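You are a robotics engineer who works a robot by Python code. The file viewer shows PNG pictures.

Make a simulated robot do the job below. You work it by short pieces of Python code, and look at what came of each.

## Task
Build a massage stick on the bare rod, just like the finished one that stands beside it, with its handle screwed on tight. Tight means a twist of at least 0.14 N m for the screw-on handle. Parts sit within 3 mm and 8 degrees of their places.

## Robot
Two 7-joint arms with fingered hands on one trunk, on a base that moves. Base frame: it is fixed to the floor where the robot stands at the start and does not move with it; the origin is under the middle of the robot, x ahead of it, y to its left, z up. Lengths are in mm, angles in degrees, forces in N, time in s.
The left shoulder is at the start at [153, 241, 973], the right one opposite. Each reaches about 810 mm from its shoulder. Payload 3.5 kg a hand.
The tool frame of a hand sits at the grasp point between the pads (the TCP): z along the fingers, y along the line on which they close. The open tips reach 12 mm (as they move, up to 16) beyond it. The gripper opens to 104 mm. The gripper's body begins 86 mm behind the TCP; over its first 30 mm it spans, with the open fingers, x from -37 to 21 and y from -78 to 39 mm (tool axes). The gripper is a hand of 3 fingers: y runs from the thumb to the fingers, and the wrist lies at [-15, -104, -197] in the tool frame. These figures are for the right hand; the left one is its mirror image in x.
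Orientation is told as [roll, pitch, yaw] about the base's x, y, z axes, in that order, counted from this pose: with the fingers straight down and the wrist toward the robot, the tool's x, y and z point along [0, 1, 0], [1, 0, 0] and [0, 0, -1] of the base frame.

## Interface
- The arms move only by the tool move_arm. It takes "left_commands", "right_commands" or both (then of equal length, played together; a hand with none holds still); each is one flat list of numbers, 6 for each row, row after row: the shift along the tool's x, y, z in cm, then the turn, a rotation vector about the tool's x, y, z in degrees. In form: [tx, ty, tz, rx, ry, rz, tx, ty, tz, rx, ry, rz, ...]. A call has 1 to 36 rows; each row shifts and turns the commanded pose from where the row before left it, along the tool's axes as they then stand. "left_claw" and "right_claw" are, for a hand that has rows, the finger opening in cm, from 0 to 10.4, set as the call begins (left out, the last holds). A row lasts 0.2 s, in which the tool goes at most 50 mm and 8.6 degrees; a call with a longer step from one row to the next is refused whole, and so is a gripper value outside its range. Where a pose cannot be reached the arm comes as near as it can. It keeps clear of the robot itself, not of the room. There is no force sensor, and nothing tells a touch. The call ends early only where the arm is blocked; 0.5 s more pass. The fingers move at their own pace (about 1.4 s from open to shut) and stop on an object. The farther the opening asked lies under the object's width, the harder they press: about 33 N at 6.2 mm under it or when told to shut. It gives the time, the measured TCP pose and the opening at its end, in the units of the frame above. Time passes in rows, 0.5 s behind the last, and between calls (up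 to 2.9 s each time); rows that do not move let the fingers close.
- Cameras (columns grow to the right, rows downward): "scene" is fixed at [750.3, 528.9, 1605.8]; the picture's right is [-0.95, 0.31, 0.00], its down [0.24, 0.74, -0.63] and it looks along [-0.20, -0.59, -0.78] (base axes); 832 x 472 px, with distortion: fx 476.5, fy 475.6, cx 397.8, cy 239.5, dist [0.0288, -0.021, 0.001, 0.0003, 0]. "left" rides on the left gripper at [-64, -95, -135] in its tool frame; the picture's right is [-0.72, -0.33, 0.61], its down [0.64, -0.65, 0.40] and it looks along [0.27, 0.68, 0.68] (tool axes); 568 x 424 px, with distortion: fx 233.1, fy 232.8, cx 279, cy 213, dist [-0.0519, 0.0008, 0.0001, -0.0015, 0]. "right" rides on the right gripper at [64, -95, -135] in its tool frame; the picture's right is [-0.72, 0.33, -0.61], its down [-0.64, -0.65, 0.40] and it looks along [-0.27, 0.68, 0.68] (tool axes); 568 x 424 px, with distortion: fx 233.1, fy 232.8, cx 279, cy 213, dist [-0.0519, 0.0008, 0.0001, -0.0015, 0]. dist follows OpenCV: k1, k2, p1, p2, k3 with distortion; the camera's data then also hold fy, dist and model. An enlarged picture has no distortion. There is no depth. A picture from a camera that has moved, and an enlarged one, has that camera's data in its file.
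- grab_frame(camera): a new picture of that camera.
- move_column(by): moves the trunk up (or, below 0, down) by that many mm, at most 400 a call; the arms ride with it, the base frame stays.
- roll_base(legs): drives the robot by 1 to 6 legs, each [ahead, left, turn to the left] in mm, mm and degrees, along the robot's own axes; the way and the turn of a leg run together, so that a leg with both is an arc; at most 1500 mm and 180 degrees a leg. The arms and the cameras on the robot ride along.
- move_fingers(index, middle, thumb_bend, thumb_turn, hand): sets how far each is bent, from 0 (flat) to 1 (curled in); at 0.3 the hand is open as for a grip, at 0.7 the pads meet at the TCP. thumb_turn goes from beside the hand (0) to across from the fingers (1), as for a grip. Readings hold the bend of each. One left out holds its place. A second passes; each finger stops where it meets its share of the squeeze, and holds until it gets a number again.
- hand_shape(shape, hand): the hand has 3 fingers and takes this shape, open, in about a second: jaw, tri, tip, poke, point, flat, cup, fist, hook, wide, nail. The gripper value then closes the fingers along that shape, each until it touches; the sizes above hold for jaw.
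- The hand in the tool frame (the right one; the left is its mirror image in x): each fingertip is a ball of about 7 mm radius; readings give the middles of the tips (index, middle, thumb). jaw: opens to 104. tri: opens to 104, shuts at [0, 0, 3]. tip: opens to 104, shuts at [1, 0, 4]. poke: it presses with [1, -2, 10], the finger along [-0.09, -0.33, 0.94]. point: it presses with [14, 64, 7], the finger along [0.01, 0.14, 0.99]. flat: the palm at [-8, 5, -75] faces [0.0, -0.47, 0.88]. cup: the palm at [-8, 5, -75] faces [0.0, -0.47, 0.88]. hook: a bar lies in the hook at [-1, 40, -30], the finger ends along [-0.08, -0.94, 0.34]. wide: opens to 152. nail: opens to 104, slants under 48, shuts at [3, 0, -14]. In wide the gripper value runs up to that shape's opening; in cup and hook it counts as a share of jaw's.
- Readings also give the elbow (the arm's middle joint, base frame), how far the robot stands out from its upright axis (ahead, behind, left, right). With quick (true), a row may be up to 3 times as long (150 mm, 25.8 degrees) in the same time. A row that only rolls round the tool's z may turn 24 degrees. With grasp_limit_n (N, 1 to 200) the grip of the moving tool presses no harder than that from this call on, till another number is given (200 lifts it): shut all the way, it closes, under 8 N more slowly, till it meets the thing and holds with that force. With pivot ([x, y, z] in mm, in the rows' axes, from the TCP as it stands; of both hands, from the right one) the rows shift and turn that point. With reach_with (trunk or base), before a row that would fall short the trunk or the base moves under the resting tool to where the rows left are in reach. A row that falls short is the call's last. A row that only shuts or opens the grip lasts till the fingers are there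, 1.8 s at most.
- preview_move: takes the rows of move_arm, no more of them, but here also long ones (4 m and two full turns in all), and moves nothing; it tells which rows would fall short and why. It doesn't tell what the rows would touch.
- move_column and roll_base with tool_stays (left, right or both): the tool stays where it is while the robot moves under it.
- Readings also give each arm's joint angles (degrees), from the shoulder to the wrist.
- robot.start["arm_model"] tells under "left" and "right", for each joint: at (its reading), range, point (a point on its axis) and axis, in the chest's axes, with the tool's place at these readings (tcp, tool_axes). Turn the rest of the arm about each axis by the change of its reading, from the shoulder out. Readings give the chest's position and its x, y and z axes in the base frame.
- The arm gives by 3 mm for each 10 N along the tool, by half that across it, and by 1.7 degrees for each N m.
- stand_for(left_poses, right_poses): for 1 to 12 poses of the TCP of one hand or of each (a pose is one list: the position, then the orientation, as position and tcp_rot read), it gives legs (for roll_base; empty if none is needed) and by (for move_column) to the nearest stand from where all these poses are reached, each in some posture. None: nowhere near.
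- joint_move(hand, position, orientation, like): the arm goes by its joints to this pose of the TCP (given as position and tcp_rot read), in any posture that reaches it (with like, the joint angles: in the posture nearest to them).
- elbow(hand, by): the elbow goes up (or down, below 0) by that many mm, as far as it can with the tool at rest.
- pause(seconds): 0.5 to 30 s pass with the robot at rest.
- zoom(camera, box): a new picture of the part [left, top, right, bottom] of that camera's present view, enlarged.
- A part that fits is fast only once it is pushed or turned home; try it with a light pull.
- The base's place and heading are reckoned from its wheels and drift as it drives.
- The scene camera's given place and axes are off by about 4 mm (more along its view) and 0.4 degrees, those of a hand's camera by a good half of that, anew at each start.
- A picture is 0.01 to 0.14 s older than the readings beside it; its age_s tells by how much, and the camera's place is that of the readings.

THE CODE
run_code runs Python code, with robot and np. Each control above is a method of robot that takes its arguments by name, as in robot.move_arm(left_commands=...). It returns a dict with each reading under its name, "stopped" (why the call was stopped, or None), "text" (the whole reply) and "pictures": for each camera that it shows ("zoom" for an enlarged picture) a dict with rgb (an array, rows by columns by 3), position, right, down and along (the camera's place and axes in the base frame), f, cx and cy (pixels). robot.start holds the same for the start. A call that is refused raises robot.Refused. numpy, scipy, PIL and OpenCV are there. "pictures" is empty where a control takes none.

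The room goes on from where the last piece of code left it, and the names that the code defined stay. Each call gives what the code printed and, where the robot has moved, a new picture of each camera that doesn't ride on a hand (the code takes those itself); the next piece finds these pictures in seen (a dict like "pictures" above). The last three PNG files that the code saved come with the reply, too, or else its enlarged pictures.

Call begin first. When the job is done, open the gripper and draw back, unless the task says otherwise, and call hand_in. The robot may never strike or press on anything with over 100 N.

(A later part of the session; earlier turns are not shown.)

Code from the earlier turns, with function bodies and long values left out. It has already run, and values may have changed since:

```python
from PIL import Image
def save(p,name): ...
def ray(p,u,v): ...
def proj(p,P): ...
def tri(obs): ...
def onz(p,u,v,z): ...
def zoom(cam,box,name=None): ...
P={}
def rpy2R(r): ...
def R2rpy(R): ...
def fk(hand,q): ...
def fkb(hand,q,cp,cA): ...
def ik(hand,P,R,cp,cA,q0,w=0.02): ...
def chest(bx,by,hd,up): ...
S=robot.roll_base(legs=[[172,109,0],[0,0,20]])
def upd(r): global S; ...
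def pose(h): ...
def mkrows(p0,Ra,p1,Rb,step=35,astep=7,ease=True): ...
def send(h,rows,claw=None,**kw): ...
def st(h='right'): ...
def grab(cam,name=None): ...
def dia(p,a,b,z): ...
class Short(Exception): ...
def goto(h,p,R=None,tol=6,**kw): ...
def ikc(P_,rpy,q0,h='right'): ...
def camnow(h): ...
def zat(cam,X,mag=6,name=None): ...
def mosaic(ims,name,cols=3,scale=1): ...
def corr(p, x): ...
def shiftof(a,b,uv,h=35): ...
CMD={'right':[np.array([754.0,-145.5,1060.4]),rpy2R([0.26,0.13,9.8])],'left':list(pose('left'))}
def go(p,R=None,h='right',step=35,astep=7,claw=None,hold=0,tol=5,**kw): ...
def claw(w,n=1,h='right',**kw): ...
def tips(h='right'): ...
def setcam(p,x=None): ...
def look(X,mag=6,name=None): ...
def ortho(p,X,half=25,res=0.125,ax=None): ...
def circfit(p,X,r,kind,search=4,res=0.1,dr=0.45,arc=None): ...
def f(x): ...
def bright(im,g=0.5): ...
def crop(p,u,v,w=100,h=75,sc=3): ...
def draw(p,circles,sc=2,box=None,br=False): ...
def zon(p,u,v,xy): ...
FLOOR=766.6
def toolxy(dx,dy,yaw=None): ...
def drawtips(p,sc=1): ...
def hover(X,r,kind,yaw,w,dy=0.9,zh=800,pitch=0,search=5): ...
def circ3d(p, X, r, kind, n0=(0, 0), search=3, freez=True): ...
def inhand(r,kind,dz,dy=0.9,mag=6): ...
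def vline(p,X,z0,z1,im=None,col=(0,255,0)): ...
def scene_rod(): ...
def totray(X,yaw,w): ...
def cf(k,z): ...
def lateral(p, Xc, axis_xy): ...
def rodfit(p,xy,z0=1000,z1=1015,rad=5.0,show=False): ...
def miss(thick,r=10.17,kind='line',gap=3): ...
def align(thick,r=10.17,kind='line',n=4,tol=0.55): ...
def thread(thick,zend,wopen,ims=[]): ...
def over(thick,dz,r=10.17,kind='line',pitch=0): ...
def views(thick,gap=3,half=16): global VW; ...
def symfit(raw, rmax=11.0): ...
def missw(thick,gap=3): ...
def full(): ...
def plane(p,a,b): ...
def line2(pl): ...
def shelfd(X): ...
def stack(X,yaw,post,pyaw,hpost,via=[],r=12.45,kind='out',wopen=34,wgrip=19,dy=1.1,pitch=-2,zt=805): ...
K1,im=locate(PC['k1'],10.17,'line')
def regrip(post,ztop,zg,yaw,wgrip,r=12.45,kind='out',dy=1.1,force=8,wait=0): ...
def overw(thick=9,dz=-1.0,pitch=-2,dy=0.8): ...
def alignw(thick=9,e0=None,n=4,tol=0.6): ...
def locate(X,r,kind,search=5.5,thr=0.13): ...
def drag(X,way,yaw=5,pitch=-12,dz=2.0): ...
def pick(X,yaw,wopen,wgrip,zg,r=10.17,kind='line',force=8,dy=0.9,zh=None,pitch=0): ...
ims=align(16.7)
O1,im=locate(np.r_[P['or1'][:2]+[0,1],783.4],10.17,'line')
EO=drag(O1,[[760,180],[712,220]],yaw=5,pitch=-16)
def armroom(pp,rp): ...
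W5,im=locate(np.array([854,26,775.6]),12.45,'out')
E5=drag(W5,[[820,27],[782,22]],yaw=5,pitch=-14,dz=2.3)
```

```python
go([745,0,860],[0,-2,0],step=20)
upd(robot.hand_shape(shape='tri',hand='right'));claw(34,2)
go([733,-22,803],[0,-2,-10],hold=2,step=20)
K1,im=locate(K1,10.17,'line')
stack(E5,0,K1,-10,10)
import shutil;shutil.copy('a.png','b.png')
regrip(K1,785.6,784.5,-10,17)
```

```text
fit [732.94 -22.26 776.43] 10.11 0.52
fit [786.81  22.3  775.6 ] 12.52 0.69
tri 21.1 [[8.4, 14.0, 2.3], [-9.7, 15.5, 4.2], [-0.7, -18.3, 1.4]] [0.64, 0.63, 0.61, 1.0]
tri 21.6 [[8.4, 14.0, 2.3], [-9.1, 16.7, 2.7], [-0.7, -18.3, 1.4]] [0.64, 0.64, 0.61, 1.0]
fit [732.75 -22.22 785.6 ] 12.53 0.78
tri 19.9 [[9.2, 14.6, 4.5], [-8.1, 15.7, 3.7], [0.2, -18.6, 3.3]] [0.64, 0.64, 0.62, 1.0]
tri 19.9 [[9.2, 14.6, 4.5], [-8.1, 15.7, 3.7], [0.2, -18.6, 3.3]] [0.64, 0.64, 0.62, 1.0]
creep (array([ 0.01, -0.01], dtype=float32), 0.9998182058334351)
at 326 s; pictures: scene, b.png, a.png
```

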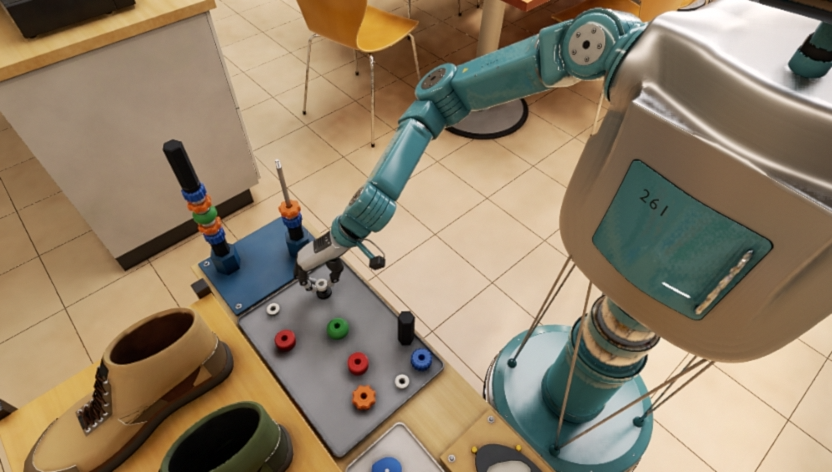

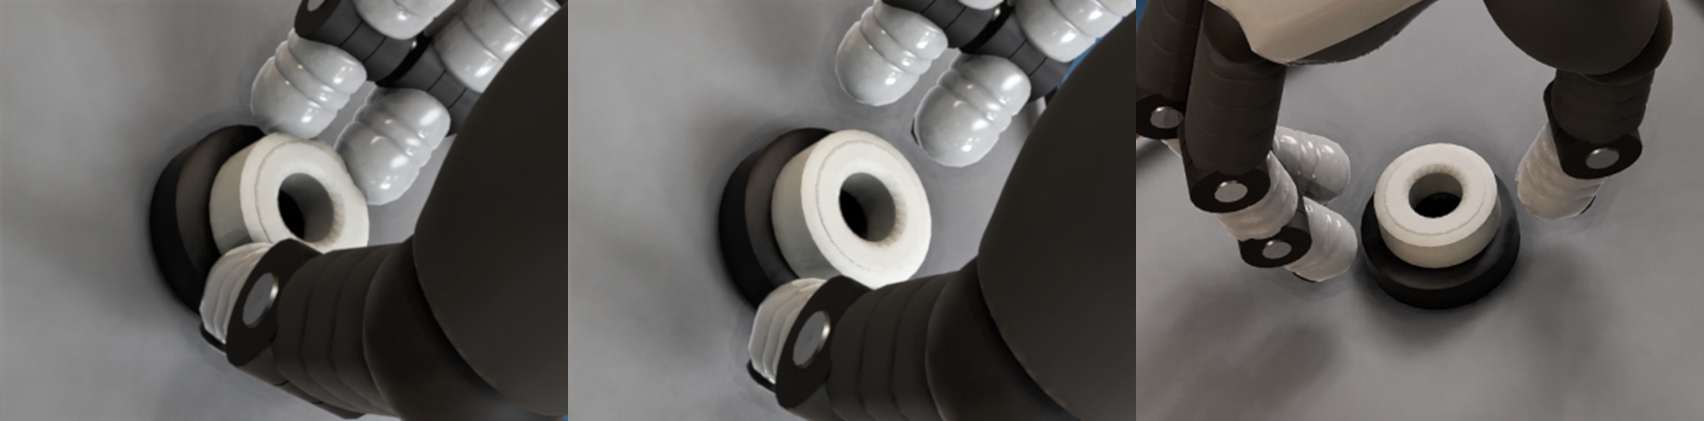

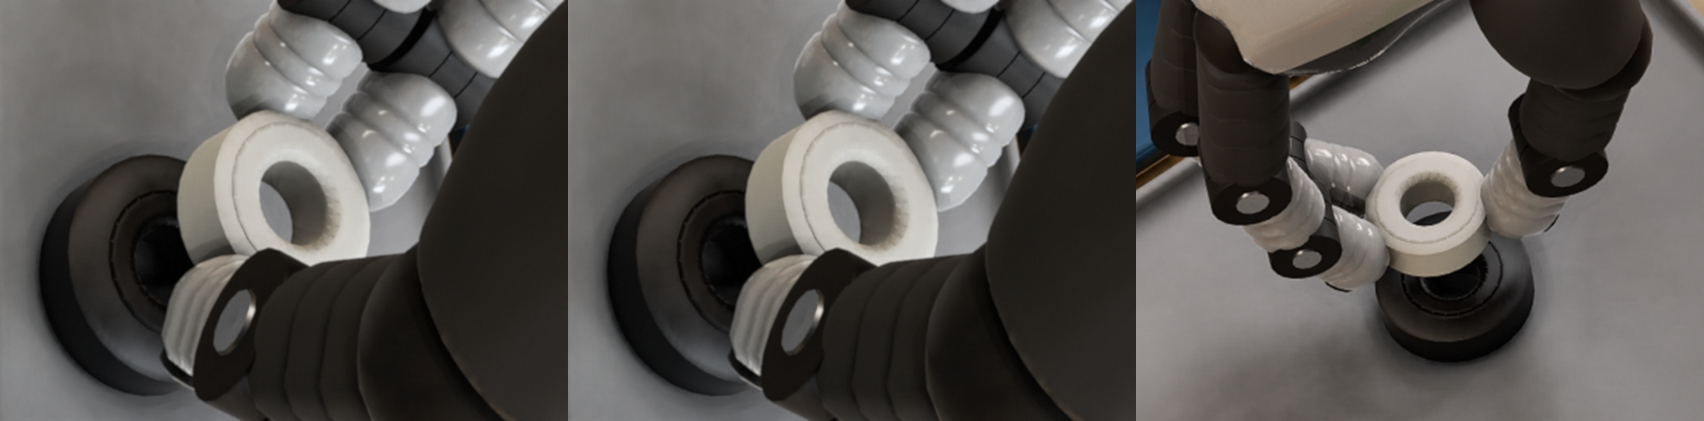

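```python
overw()
alignw(9)
thread(9,982,44)
```

```text
tri 19.5 [[8.9, 16.4, 3.9], [-8.3, 14.8, 3.0], [0.3, -17.5, 3.2]] [0.64, 0.64, 0.62, 1.0]
rod [ 755.13 -145.85] 5.05 [ 753.02 -143.58] 4.85
  fit 0.18 -0.2 -1.4 10.4
  fit 0.4 0.2 -1.2 10.2
  miss [-0.2   0.25]
tri 19.5 [[8.9, 16.4, 3.9], [-8.3, 14.8, 3.0], [0.3, -17.5, 3.2]] [0.64, 0.64, 0.62, 1.0]
tri 19.2 [[8.9, 16.4, 3.9], [-7.8, 15.6, 3.8], [0.3, -17.5, 3.2]] [0.64, 0.63, 0.62, 1.0]
at 340 s; pictures: scene, a.png, b.png
```

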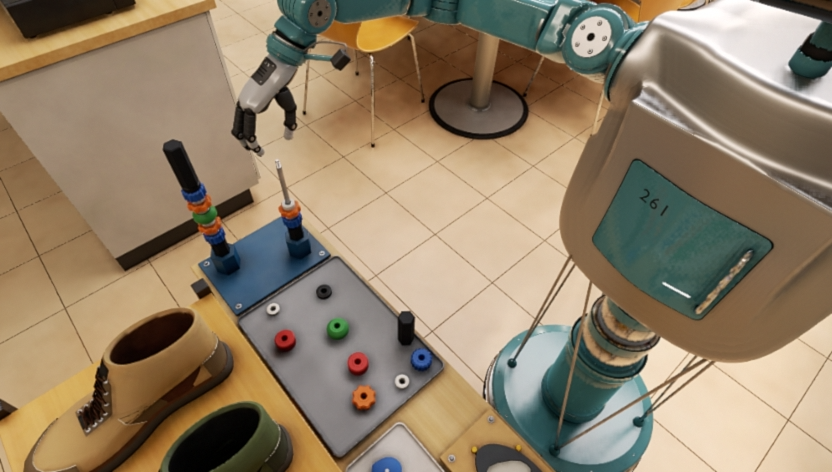

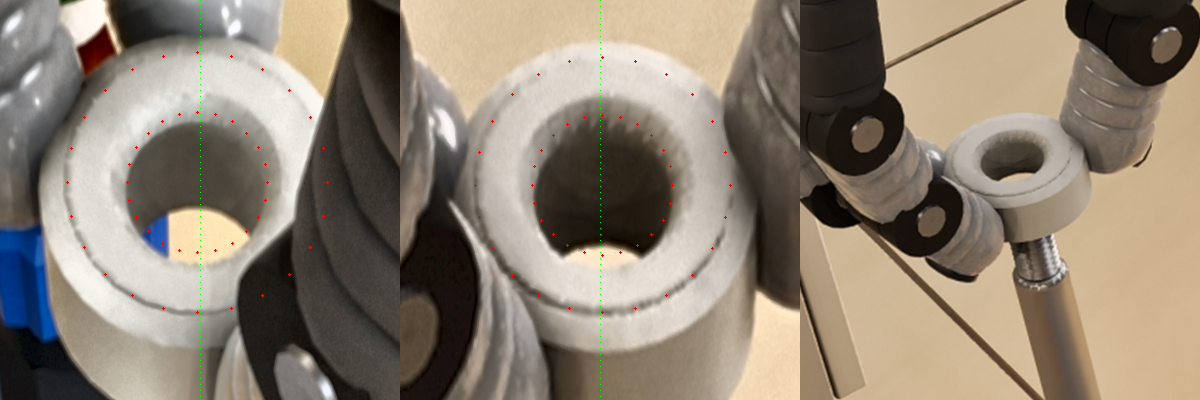

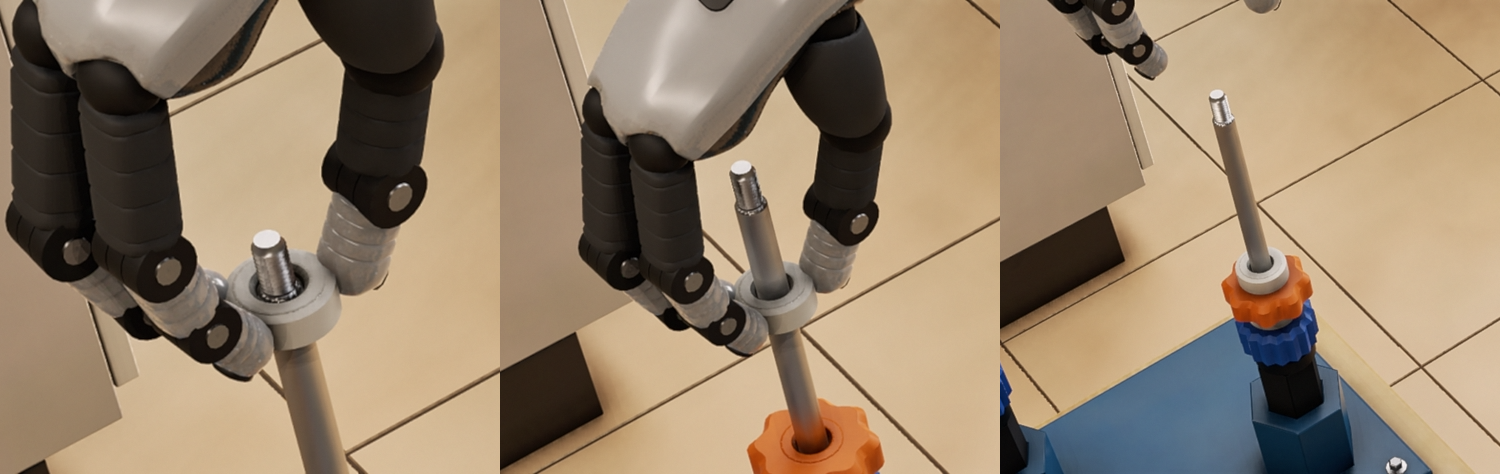

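```python
X=cf('green',792);totray(X,15,58)
go(np.r_[X[:2],818],hold=2,step=20)
o=circ3d(look(X),X,10.17,'line',search=5);print(o[:3])
G=o[0].copy();th_g=G[2]-FLOOR;print(th_g)
p=look(X-[0,0,10],4)
Image.fromarray(draw(p,[(G-[0,0,th_g/2],22),(G,10.17),(G-[0,0,th_g],14,(0,0,255))],2)).save('a.png')
```

```text
(array([723.58,  75.73, 794.61]), array([ 1.06, -0.63]), (120, 0.027))
28.013977486686827
at 344 s; pictures: scene, a.png
```

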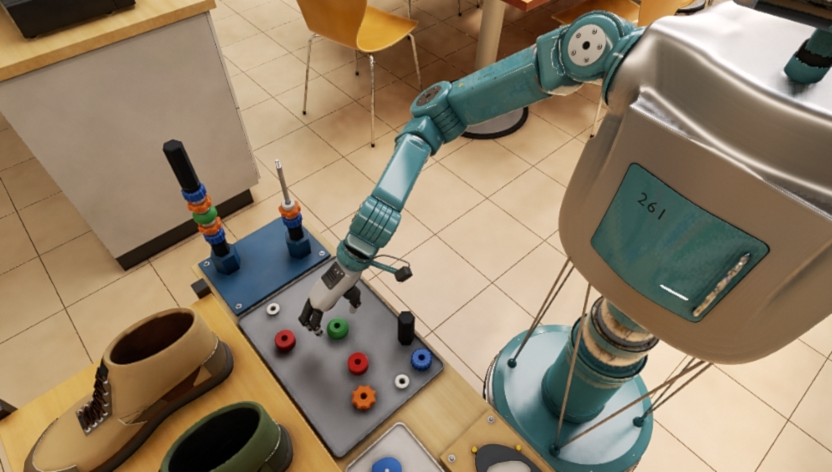

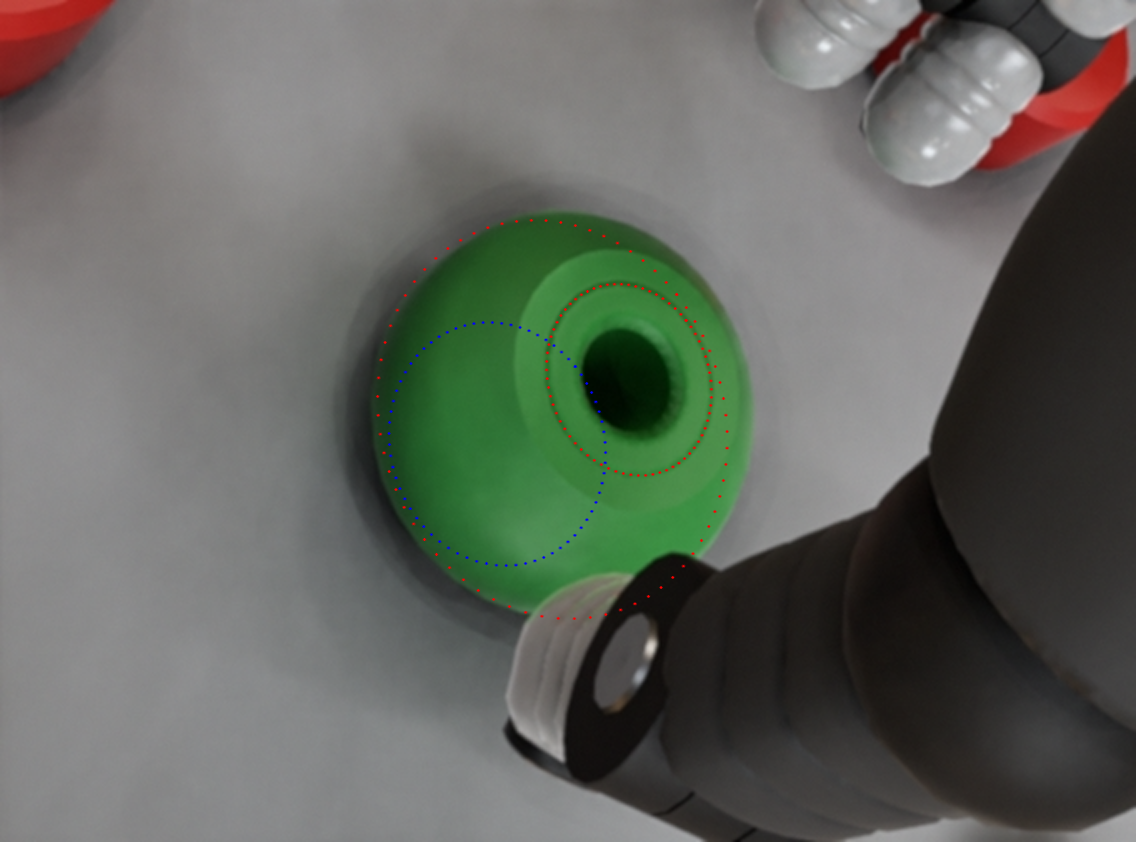

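```python
G=np.r_[G[:2],793.8]
a=pick(G,15,58,35,782.8,pitch=-2)
```

```text
fit [724.04  75.29 793.8 ] 10.21 0.54
right [722.4, 75.5, 781.0] [0.1, -1.8, 15.3] w 56.2 q [29.9, 45.2, -42.1, 91.4, 23.1, -52.3, 44.2] chest [154.2, 213.1, 1229.7] t 347.4
tri 36.4 [[8.3, 25.8, 4.6], [-8.8, 24.7, 3.7], [-0.2, -27.6, 2.0]] [0.56, 0.56, 0.56, 1.0]
tri 36.3 [[8.6, 23.9, 3.7], [-9.0, 24.5, 4.1], [-0.9, -27.1, 3.8]] [0.57, 0.56, 0.56, 1.0]
in hand [ -0.46   0.61 -10.13] tilt [ 0.73 -1.2 ] (120, 0.032) w 36.3
at 352 s; pictures: scene, a.png
```

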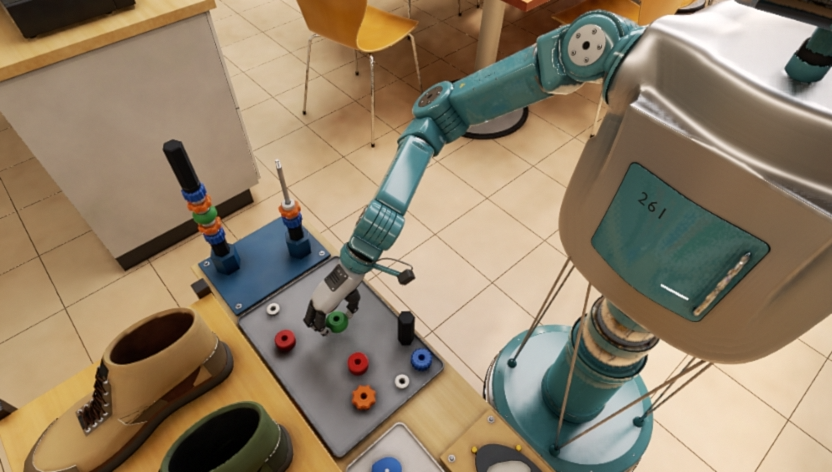

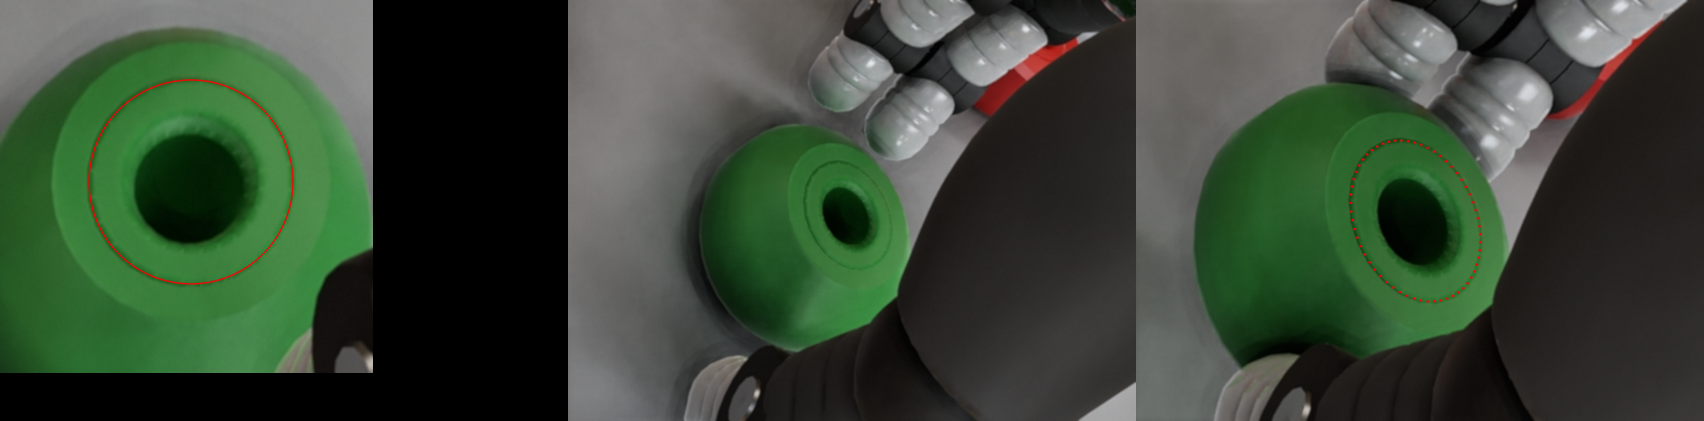

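```python
over(27,-10.1,pitch=-2)
ims=align(27);mosaic(ims,'a.png',2)
thread(27,982,60)
```

```text
in hand [  0.11   0.12 -10.34] tilt [ 0.74 -0.83] (118, 0.047) w 35.8
rod [ 755.06 -146.2 ] 5.0 [ 753.02 -143.58] 4.85 | tilt [ 0.34 -0.71] (119, 0.047) 0.6 | miss [-0.41  0.57]
rod [ 755.09 -146.05] 5.0 [ 753.02 -143.58] 4.85 | tilt [ 0.36 -0.72] (119, 0.048) 0.59 | miss [ 0.68 -0.24]
rod [ 754.99 -146.54] 5.0 [ 753.02 -143.58] 4.85 | tilt [ 0.37 -0.71] (118, 0.05) 0.6 | miss [-0.02  0.51]
tri 36.7 [[8.7, 24.8, 4.0], [-9.0, 24.5, 4.1], [0.2, -25.8, 2.3]] [0.57, 0.56, 0.55, 1.0]
tri 36.7 [[8.9, 23.5, 3.4], [-9.0, 24.5, 4.1], [0.6, -26.7, 2.9]] [0.57, 0.56, 0.55, 1.0]
at 368 s; pictures: scene, a.png, b.png
```

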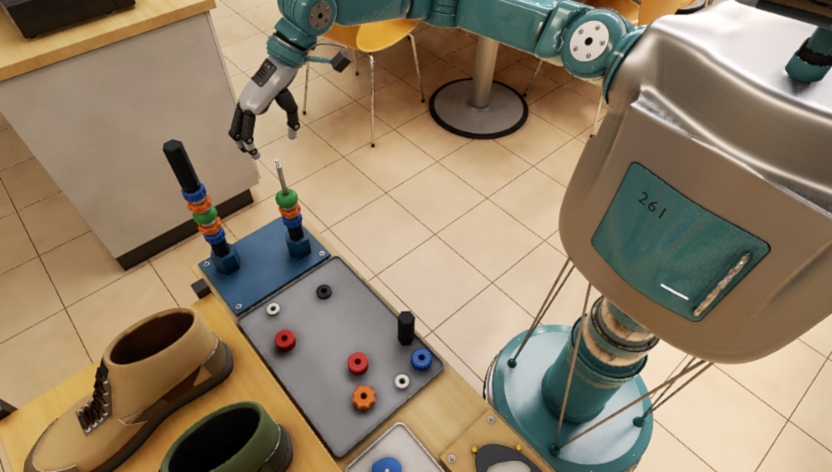

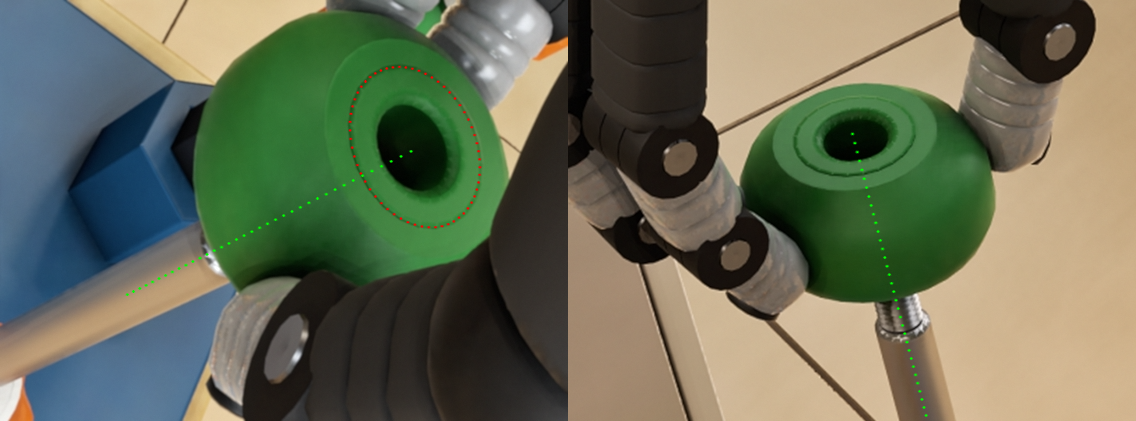

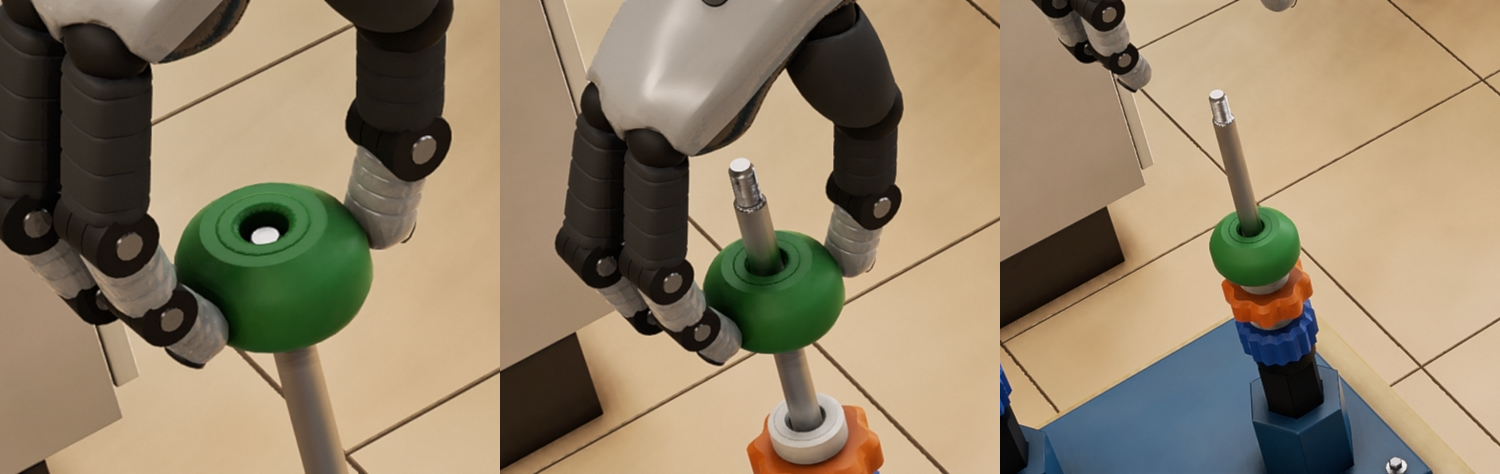

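```python
go([690,-20,1075],[0,0,20],claw=3.4);go([725,-15,880],[0,-2,-10]);go([732,-22,803],hold=2,step=20)
K1,im=locate(K1,10.17,'line')
go([775,-12,808],[0,-2,18],step=20)
stack(np.array([834.5,-11,775.6]),18,K1,-10,10)
shutil.copy('a.png','b.png')
regrip(K1,785.6,784.7,-10,17)
```

```text
fit [732.25 -22.25 776.43] 10.15 0.51
fit [836.54 -12.49 775.6 ] 12.51 0.58
tri 19.4 [[8.8, 16.5, 2.6], [-9.0, 15.0, 4.6], [0.5, -18.1, 2.7]] [0.63, 0.64, 0.62, 1.0]
tri 16.4 [[8.5, 15.1, 4.0], [-8.6, 14.6, 4.2], [-0.6, -19.5, 4.5]] [0.64, 0.64, 0.63, 1.0]
fit [731.07 -21.5  785.6 ] 12.6 0.77
tri 19.9 [[9.1, 14.4, 4.2], [-8.1, 15.6, 4.7], [-0.7, -17.8, 1.4]] [0.64, 0.63, 0.61, 1.0]
tri 18.5 [[9.1, 14.4, 4.2], [-8.1, 15.6, 4.7], [-0.2, -19.2, 3.1]] [0.63, 0.64, 0.61, 1.0]
creep (array([0.  , 0.01], dtype=float32), 0.9998180270195007)
at 389 s; pictures: scene, b.png, a.png
```

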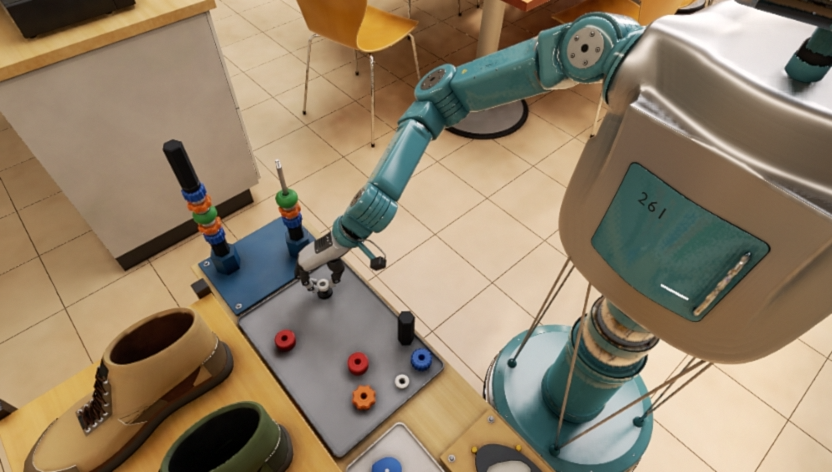

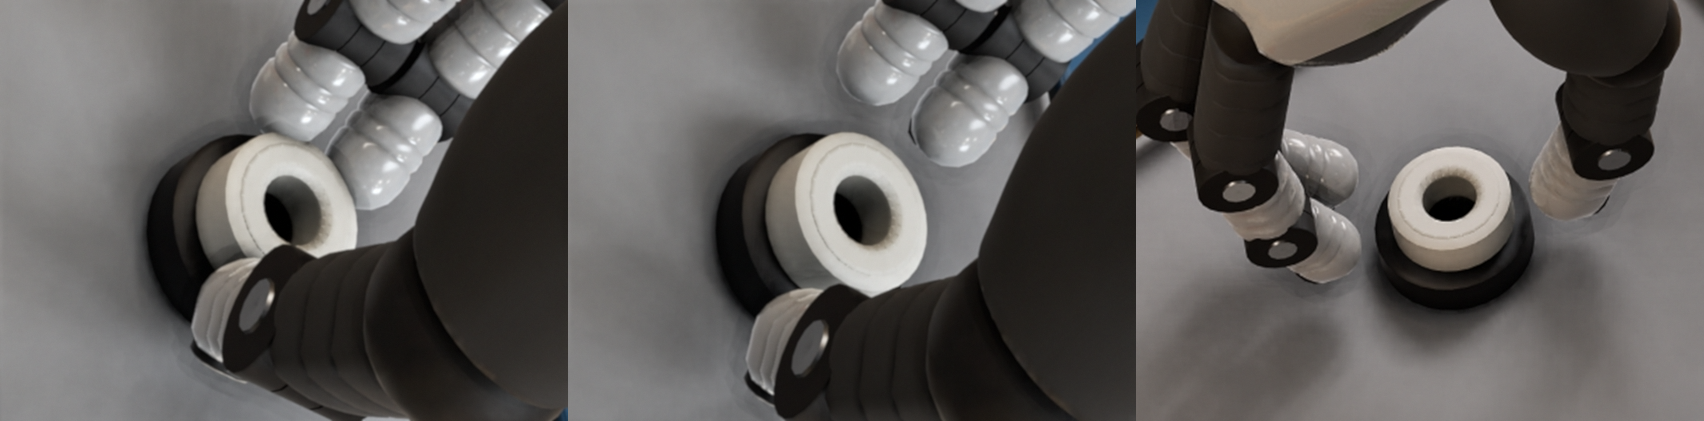

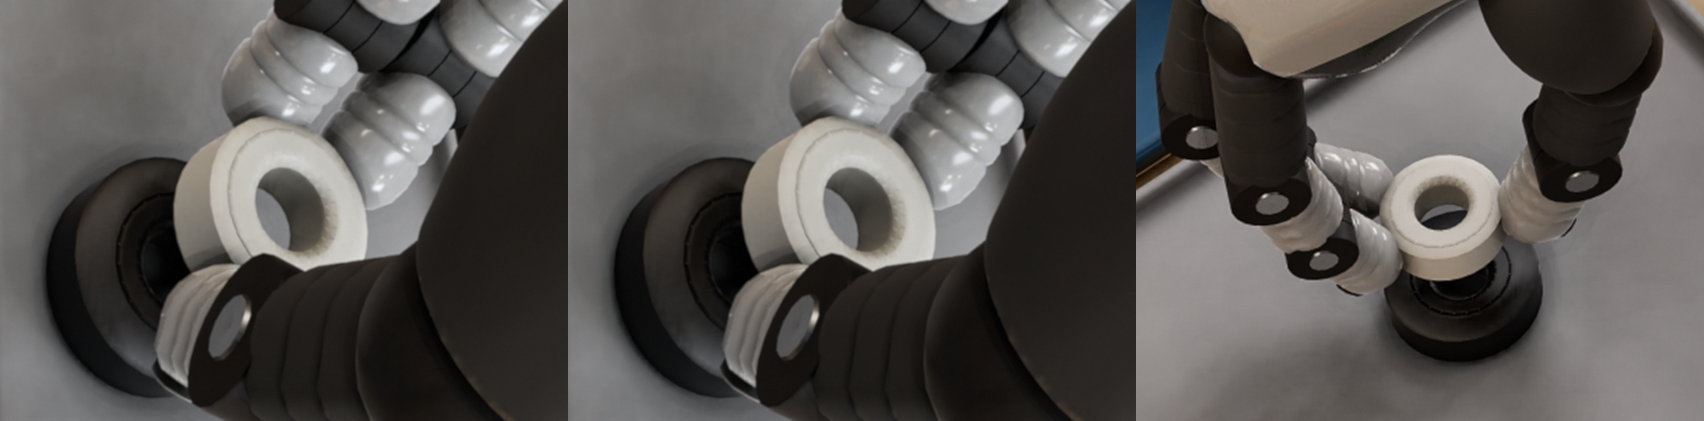

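```python
overw(dy=0)
alignw(9)
thread(9,982,44)
```

```text
clock: 394.0
left_position: [429.5, 529.2, 1325.8]
left_tcp_rot: [0.1, 0.1, 19.3]
left_width: 103.6
left_shape: jaw
left_bend: [0.3, 0.3, 0.3, 0.97]
left_fingertips: [[-6.3, 58.0, 3.6], [11.3, 58.6, 4.3], [0.1, -59.0, 1.7]]
left_joint angles: [122.2, 44.4, -58.2, 109.8, 90.5, -115.4, 63.2]
left_elbow: [218.0, 696.2, 1344.7]
right_position: [750.3, -146.0, 1073.7]
right_tcp_rot: [-0.2, -1.8, 20.3]
right_width: 17.4
right_shape: tri
right_bend: [0.64, 0.64, 0.62, 1.0]
right_fingertips: [[9.6, 14.2, 5.0], [-9.1, 15.9, 3.9], [-0.7, -18.5, 2.3]]
right_joint angles: [40.4, 85.8, -23.2, 92.0, 84.9, -62.4, 3.1]
right_elbow: [393.8, -278.1, 1212.7]
right joints allow a turn about the tool's z of: [160.0, -80.0]
trunk travel left (down, up): [-325.0, 429.0]
robot x, y, heading: [116.2, 194.9, 19.5]
stands out: [539.0, 240.0, 508.0, 613.0]
chest position: [153.5, 211.3, 1231.2]
chest axes: [[0.9376, 0.3304, -0.1082], [-0.3323, 0.9432, 0.0], [0.1021, 0.0359, 0.9941]]
Traceback (most recent call last):
  File "code65", line 1, in <module>
    overw(dy=0)
    ~~~~~^^^^^^
  File "code51", line 5, in overw
    go(np.r_[T[:2],1075],step=25);go(np.r_[T[:2],PRE+10],step=10);go(np.r_[T[:2],PRE],step=5,hold=1);tips()
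    ~~^^^^^^^^^^^^^^^^^^^^^^^^^^^
  File "code20", line 13, in go
    print(r['text']);raise Short(f'off by {e} {er}')
                     ^^^^^^^^^^^^^^^^^^^^^^^^^^^^^^^
Short: off by [-4.83 -0.01 -1.3 ] [-0.26  0.12  0.29]
at 394 s; pictures: scene
```

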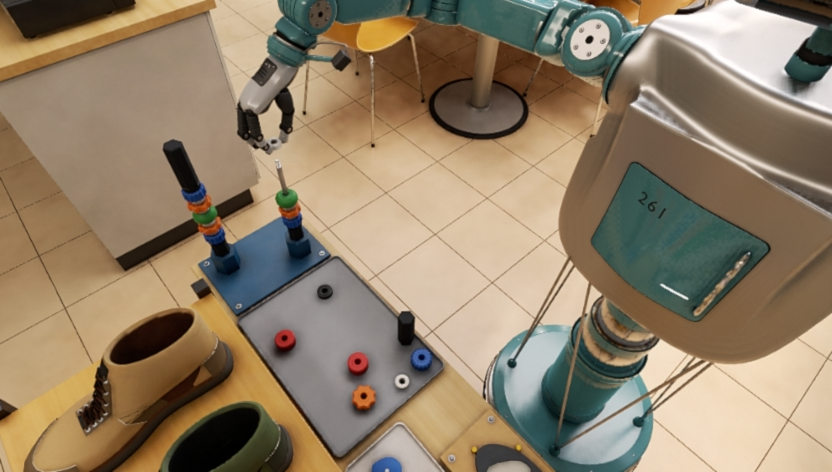

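```python
go.__defaults__=tuple(7 if d==5 else d for d in go.__defaults__);print(go.__defaults__)
T=CMD['right'][0].copy()
go(np.r_[T[:2],1054],step=10);go(np.r_[T[:2],1044],step=5,hold=1);st()
alignw(9)
thread(9,982,44)
```

```text
(None, 'right', 35, 7, None, 0, 7)
right [753.6, -145.1, 1044.7] [-0.2, -1.8, 20.2] w 17.6 q [36.4, 86.3, -25.3, 92.0, 84.8, -56.4, 3.2] chest [153.5, 211.3, 1231.2] t 396.2
rod [ 755.03 -146.34] 5.0 [ 753.02 -143.58] 4.85
  fit 0.22 -1.0 -1.6 10.4
  fit 0.32 0.2 0.0 10.2
  miss [-0.2   1.07]
rod [ 754.85 -147.23] 4.95 [ 753.02 -143.58] 4.85
  fit 0.21 -0.5 -1.5 10.4
  fit 0.32 0.6 -0.2 10.2
  miss [-0.6   0.64]
rod [ 754.97 -146.64] 5.0 [ 753.02 -143.58] 4.85
  fit 0.22 0.7 -2.1 10.4
  fit 0.33 0.2 -1.5 10.1
  miss [-0.2  -0.67]
rod [ 755.08 -146.1 ] 5.0 [ 753.02 -143.58] 4.85
  fit 0.14 0.1 -2.0 10.1
  fit 0.33 -0.2 -1.3 10.3
  miss [ 0.2  -0.14]
tri 17.7 [[8.5, 13.6, 4.7], [-9.1, 15.9, 3.9], [-0.1, -18.8, 3.3]] [0.64, 0.63, 0.62, 1.0]
tri 17.4 [[9.1, 14.6, 5.0], [-9.1, 15.9, 3.9], [-0.1, -18.8, 3.3]] [0.64, 0.63, 0.62, 1.0]
at 405 s; pictures: scene, a.png, b.png
```

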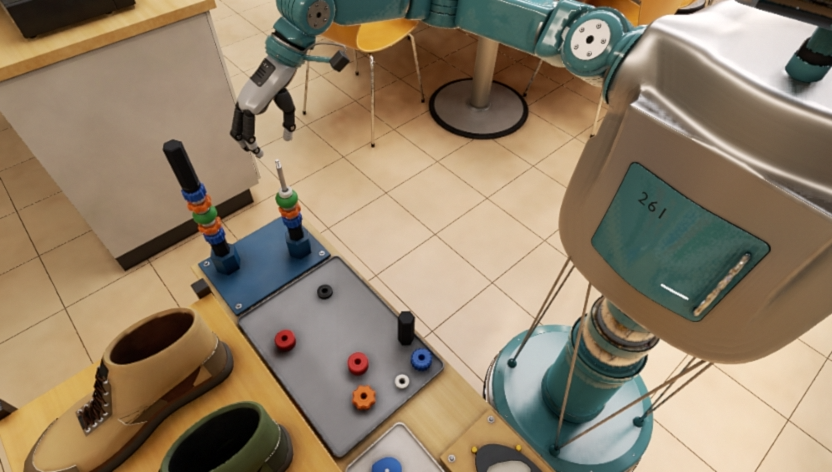

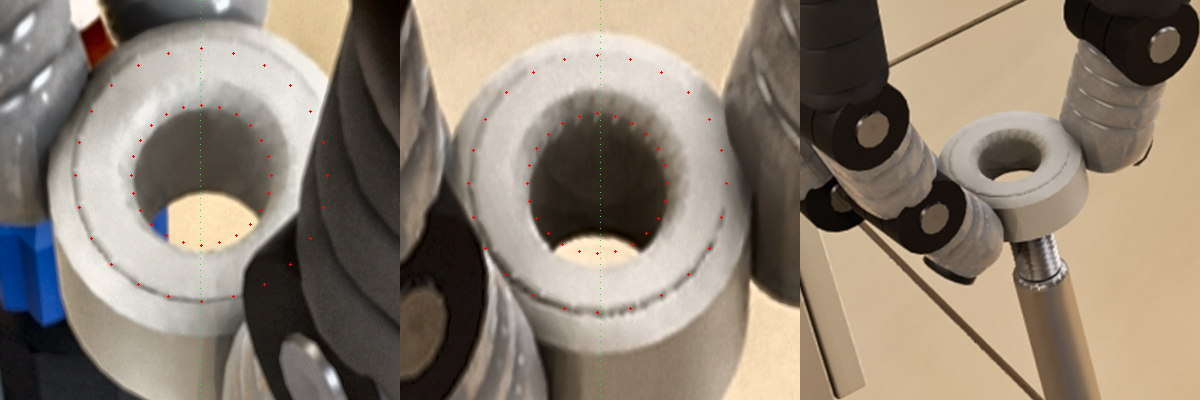

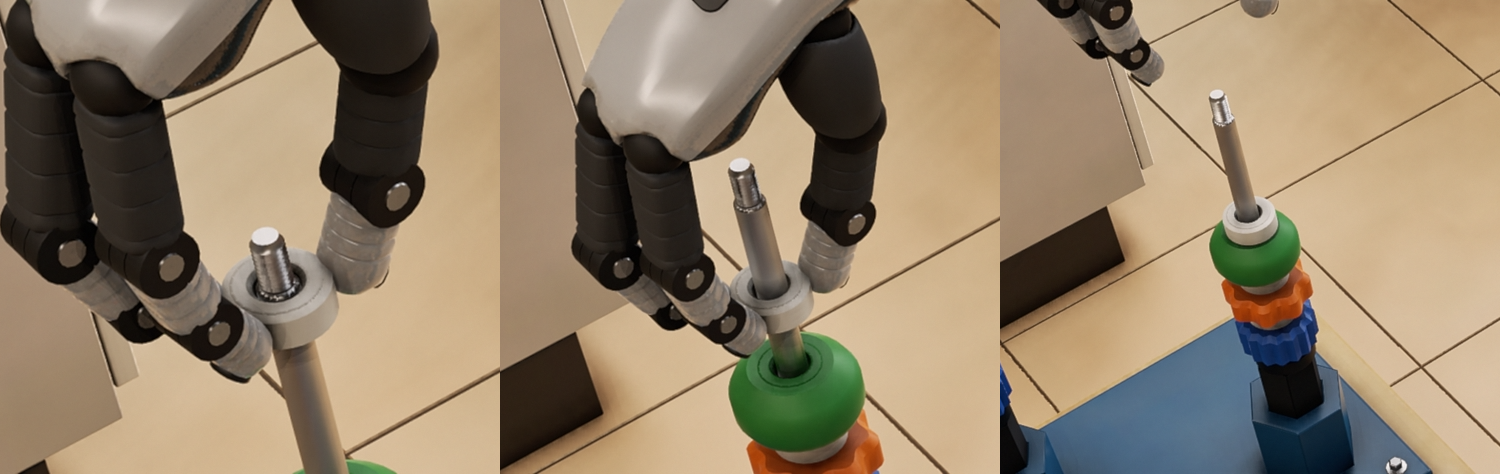

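```python
totray(np.array([700,205,0]),15,58)
a=pick(EO+[2,0,0],15,58,35,778.8,pitch=-1)
```

```text
fit [713.86 219.37 783.4 ] 10.26 0.48
right [710.0, 221.0, 777.3] [-0.2, -0.9, 15.2] w 55.9 q [42.5, 26.1, -55.2, 81.4, 13.4, -61.7, 54.5] chest [152.8, 212.0, 1232.0] t 412.6
tri 36.3 [[9.6, 21.6, 4.1], [-9.6, 24.1, 4.8], [0.2, -28.1, 2.3]] [0.58, 0.58, 0.55, 1.0]
tri 35.3 [[9.0, 22.3, 3.6], [-9.3, 22.6, 3.4], [-0.6, -29.4, 3.1]] [0.58, 0.58, 0.54, 1.0]
in hand [-0.66 -2.13 -5.31] tilt [ 1.05 -0.96] (120, 0.043) w 35.3
at 418 s; pictures: scene, a.png
```

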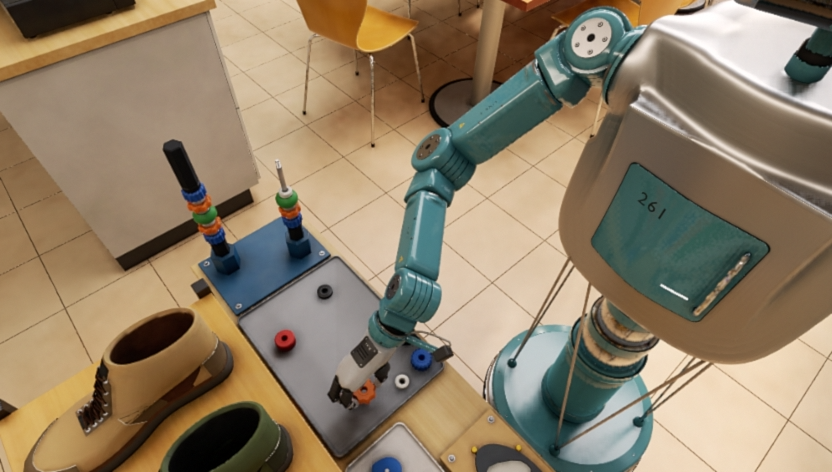

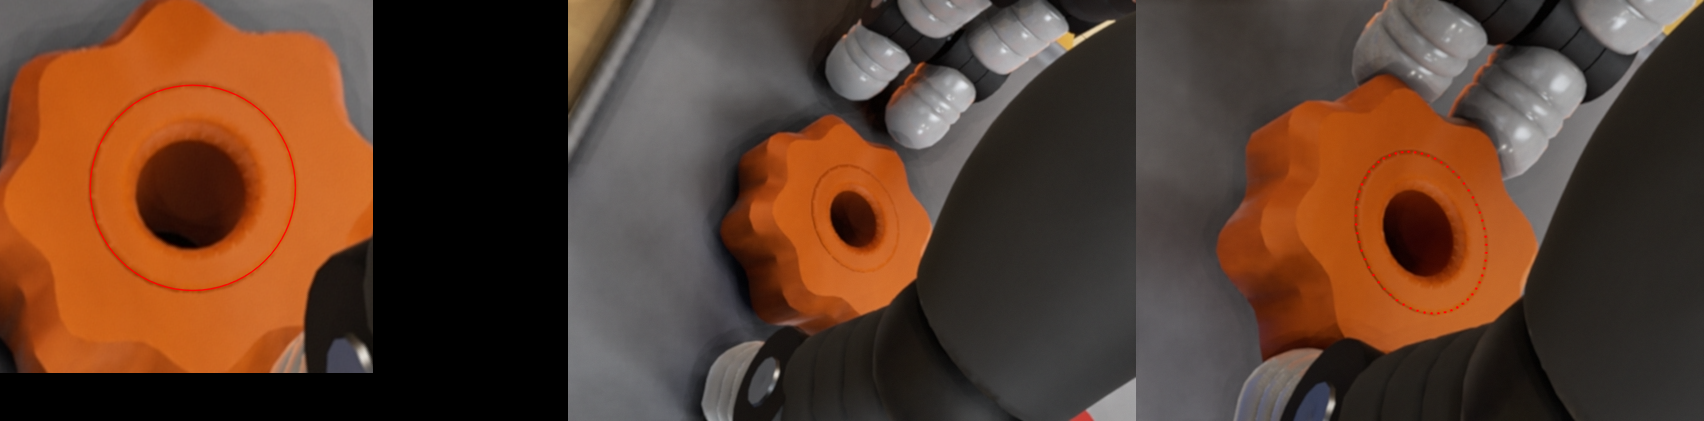

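```python
claw(30,4);tips();c,tl,im=inhand(10.17,'line',-5.3,dy=-2)
assert abs(c[2]+5)<2 and np.linalg.norm(tl)<4
over(16.7,-5,pitch=-1)
ims=align(16.7);mosaic(ims,'a.png',2)
thread(16.7,982,60)
```

```text
tri 32.6 [[9.5, 21.6, 4.6], [-8.1, 23.4, 4.6], [0.2, -27.9, 2.7]] [0.58, 0.58, 0.55, 1.0]
in hand [-0.45 -1.34 -4.85] tilt [ 0.38 -0.42] (118, 0.03) w 32.6
in hand [-0.66 -1.52 -5.05] tilt [ 1.29 -1.02] (118, 0.026) w 34.3
rod [ 755.05 -146.19] 4.95 [ 753.02 -143.58] 4.85 | tilt [ 1.4  -0.74] (120, 0.048) 0.48 | miss [-1.29  0.31]
rod [ 755.08 -146.1 ] 4.95 [ 753.02 -143.58] 4.85 | tilt [ 1.3  -0.82] (120, 0.047) 0.48 | miss [-0.47 -0.01]
tri 34.5 [[8.7, 22.1, 3.9], [-9.1, 22.8, 2.3], [0.2, -27.9, 2.8]] [0.59, 0.58, 0.55, 1.0]
tri 33.8 [[8.7, 22.1, 3.9], [-7.7, 23.0, 3.7], [0.2, -27.9, 2.8]] [0.58, 0.58, 0.55, 1.0]
at 435 s; pictures: scene, a.png, b.png
```

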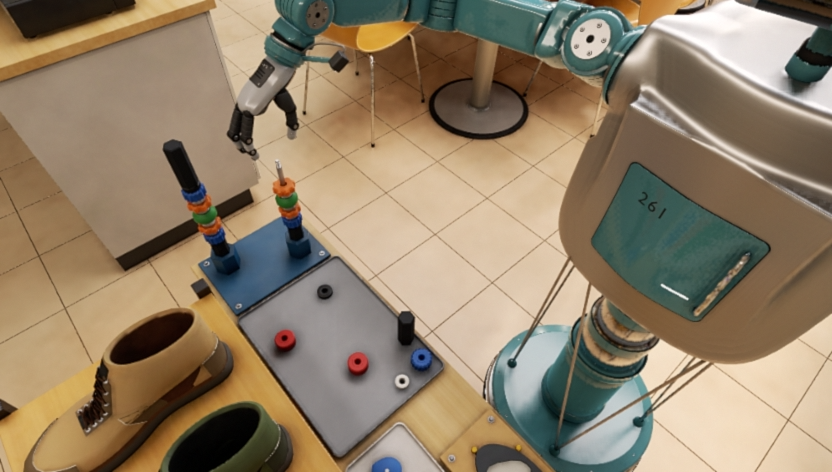

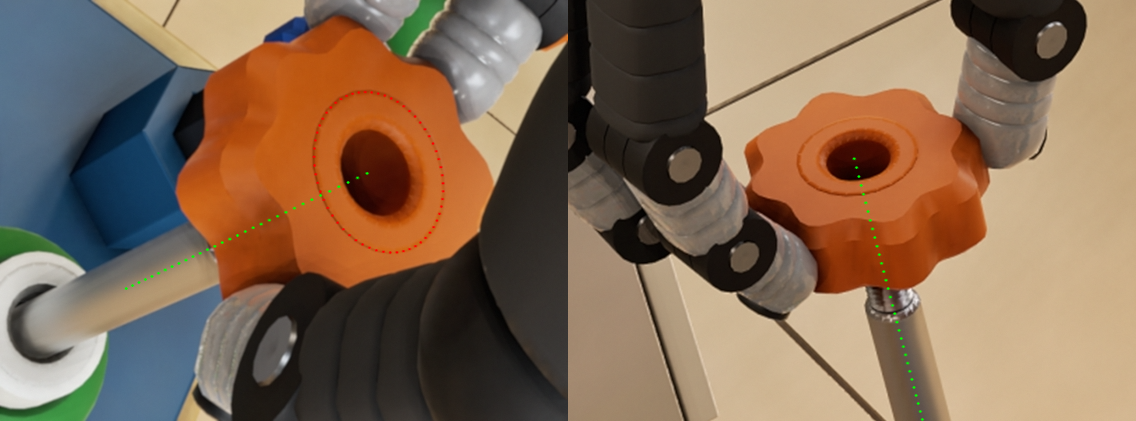

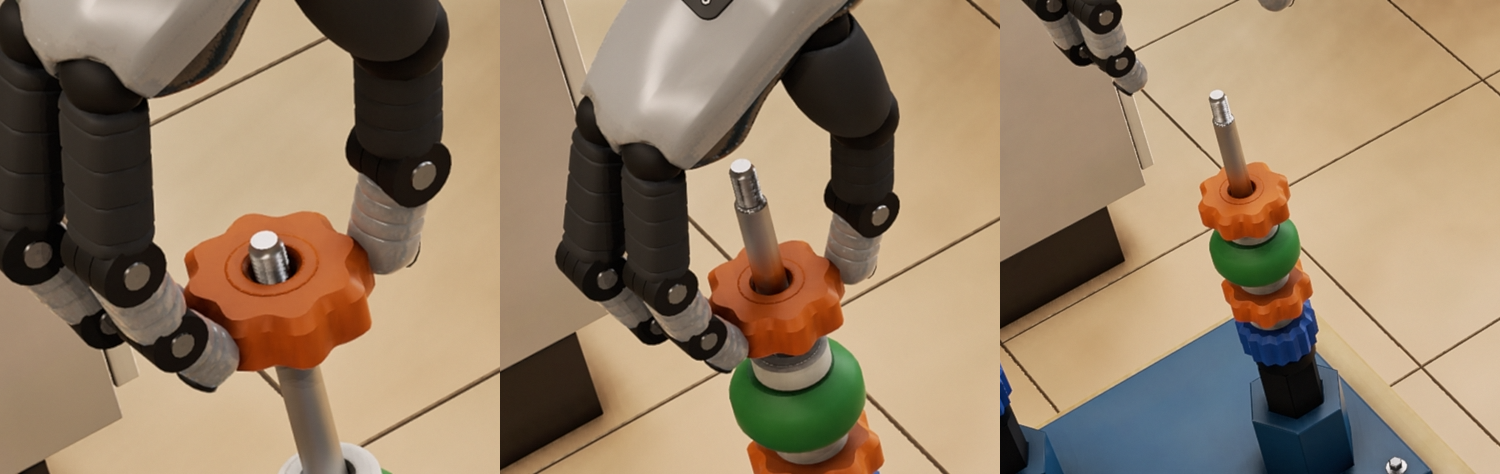

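```python
go([690,-20,1075],[0,0,20],claw=3.4);go([725,-15,880],[0,-2,-10]);go([730,-20,803],hold=2,step=20)
K1,im=locate(K1+[-2,0,0],10.17,'line')
go([725,0,870]);go([690,200,870],[0,-2,-3]);go([645,212,830],step=20)
stack(np.array([637.5,213.5,775.6]),-3,K1,-10,10,via=[[705,205],[725,100]])
shutil.copy('a.png','b.png')
regrip(K1,785.6,784.7,-10,17)
```

```text
fit [732.32 -22.54 776.43] 10.23 0.49
fit [638.36 211.1  775.6 ] 12.47 0.56
tri 18.2 [[9.3, 13.6, 4.1], [-7.2, 15.9, 2.7], [0.4, -18.3, 2.7]] [0.64, 0.64, 0.62, 1.0]
tri 17.9 [[9.3, 13.6, 4.1], [-8.2, 16.0, 3.4], [0.5, -20.4, 3.6]] [0.64, 0.63, 0.62, 1.0]
fit [730.81 -22.92 785.6 ] 12.43 0.66
tri 21.7 [[8.5, 16.6, 2.2], [-8.3, 18.1, 2.5], [0.1, -16.0, 1.9]] [0.63, 0.62, 0.63, 1.0]
tri 18.1 [[9.9, 15.8, 3.9], [-8.8, 18.1, 3.8], [-1.0, -15.6, 3.5]] [0.64, 0.61, 0.64, 1.0]
creep (array([ 0.  , -0.01], dtype=float32), 0.9997987747192383)
at 459 s; pictures: scene, b.png, a.png
```

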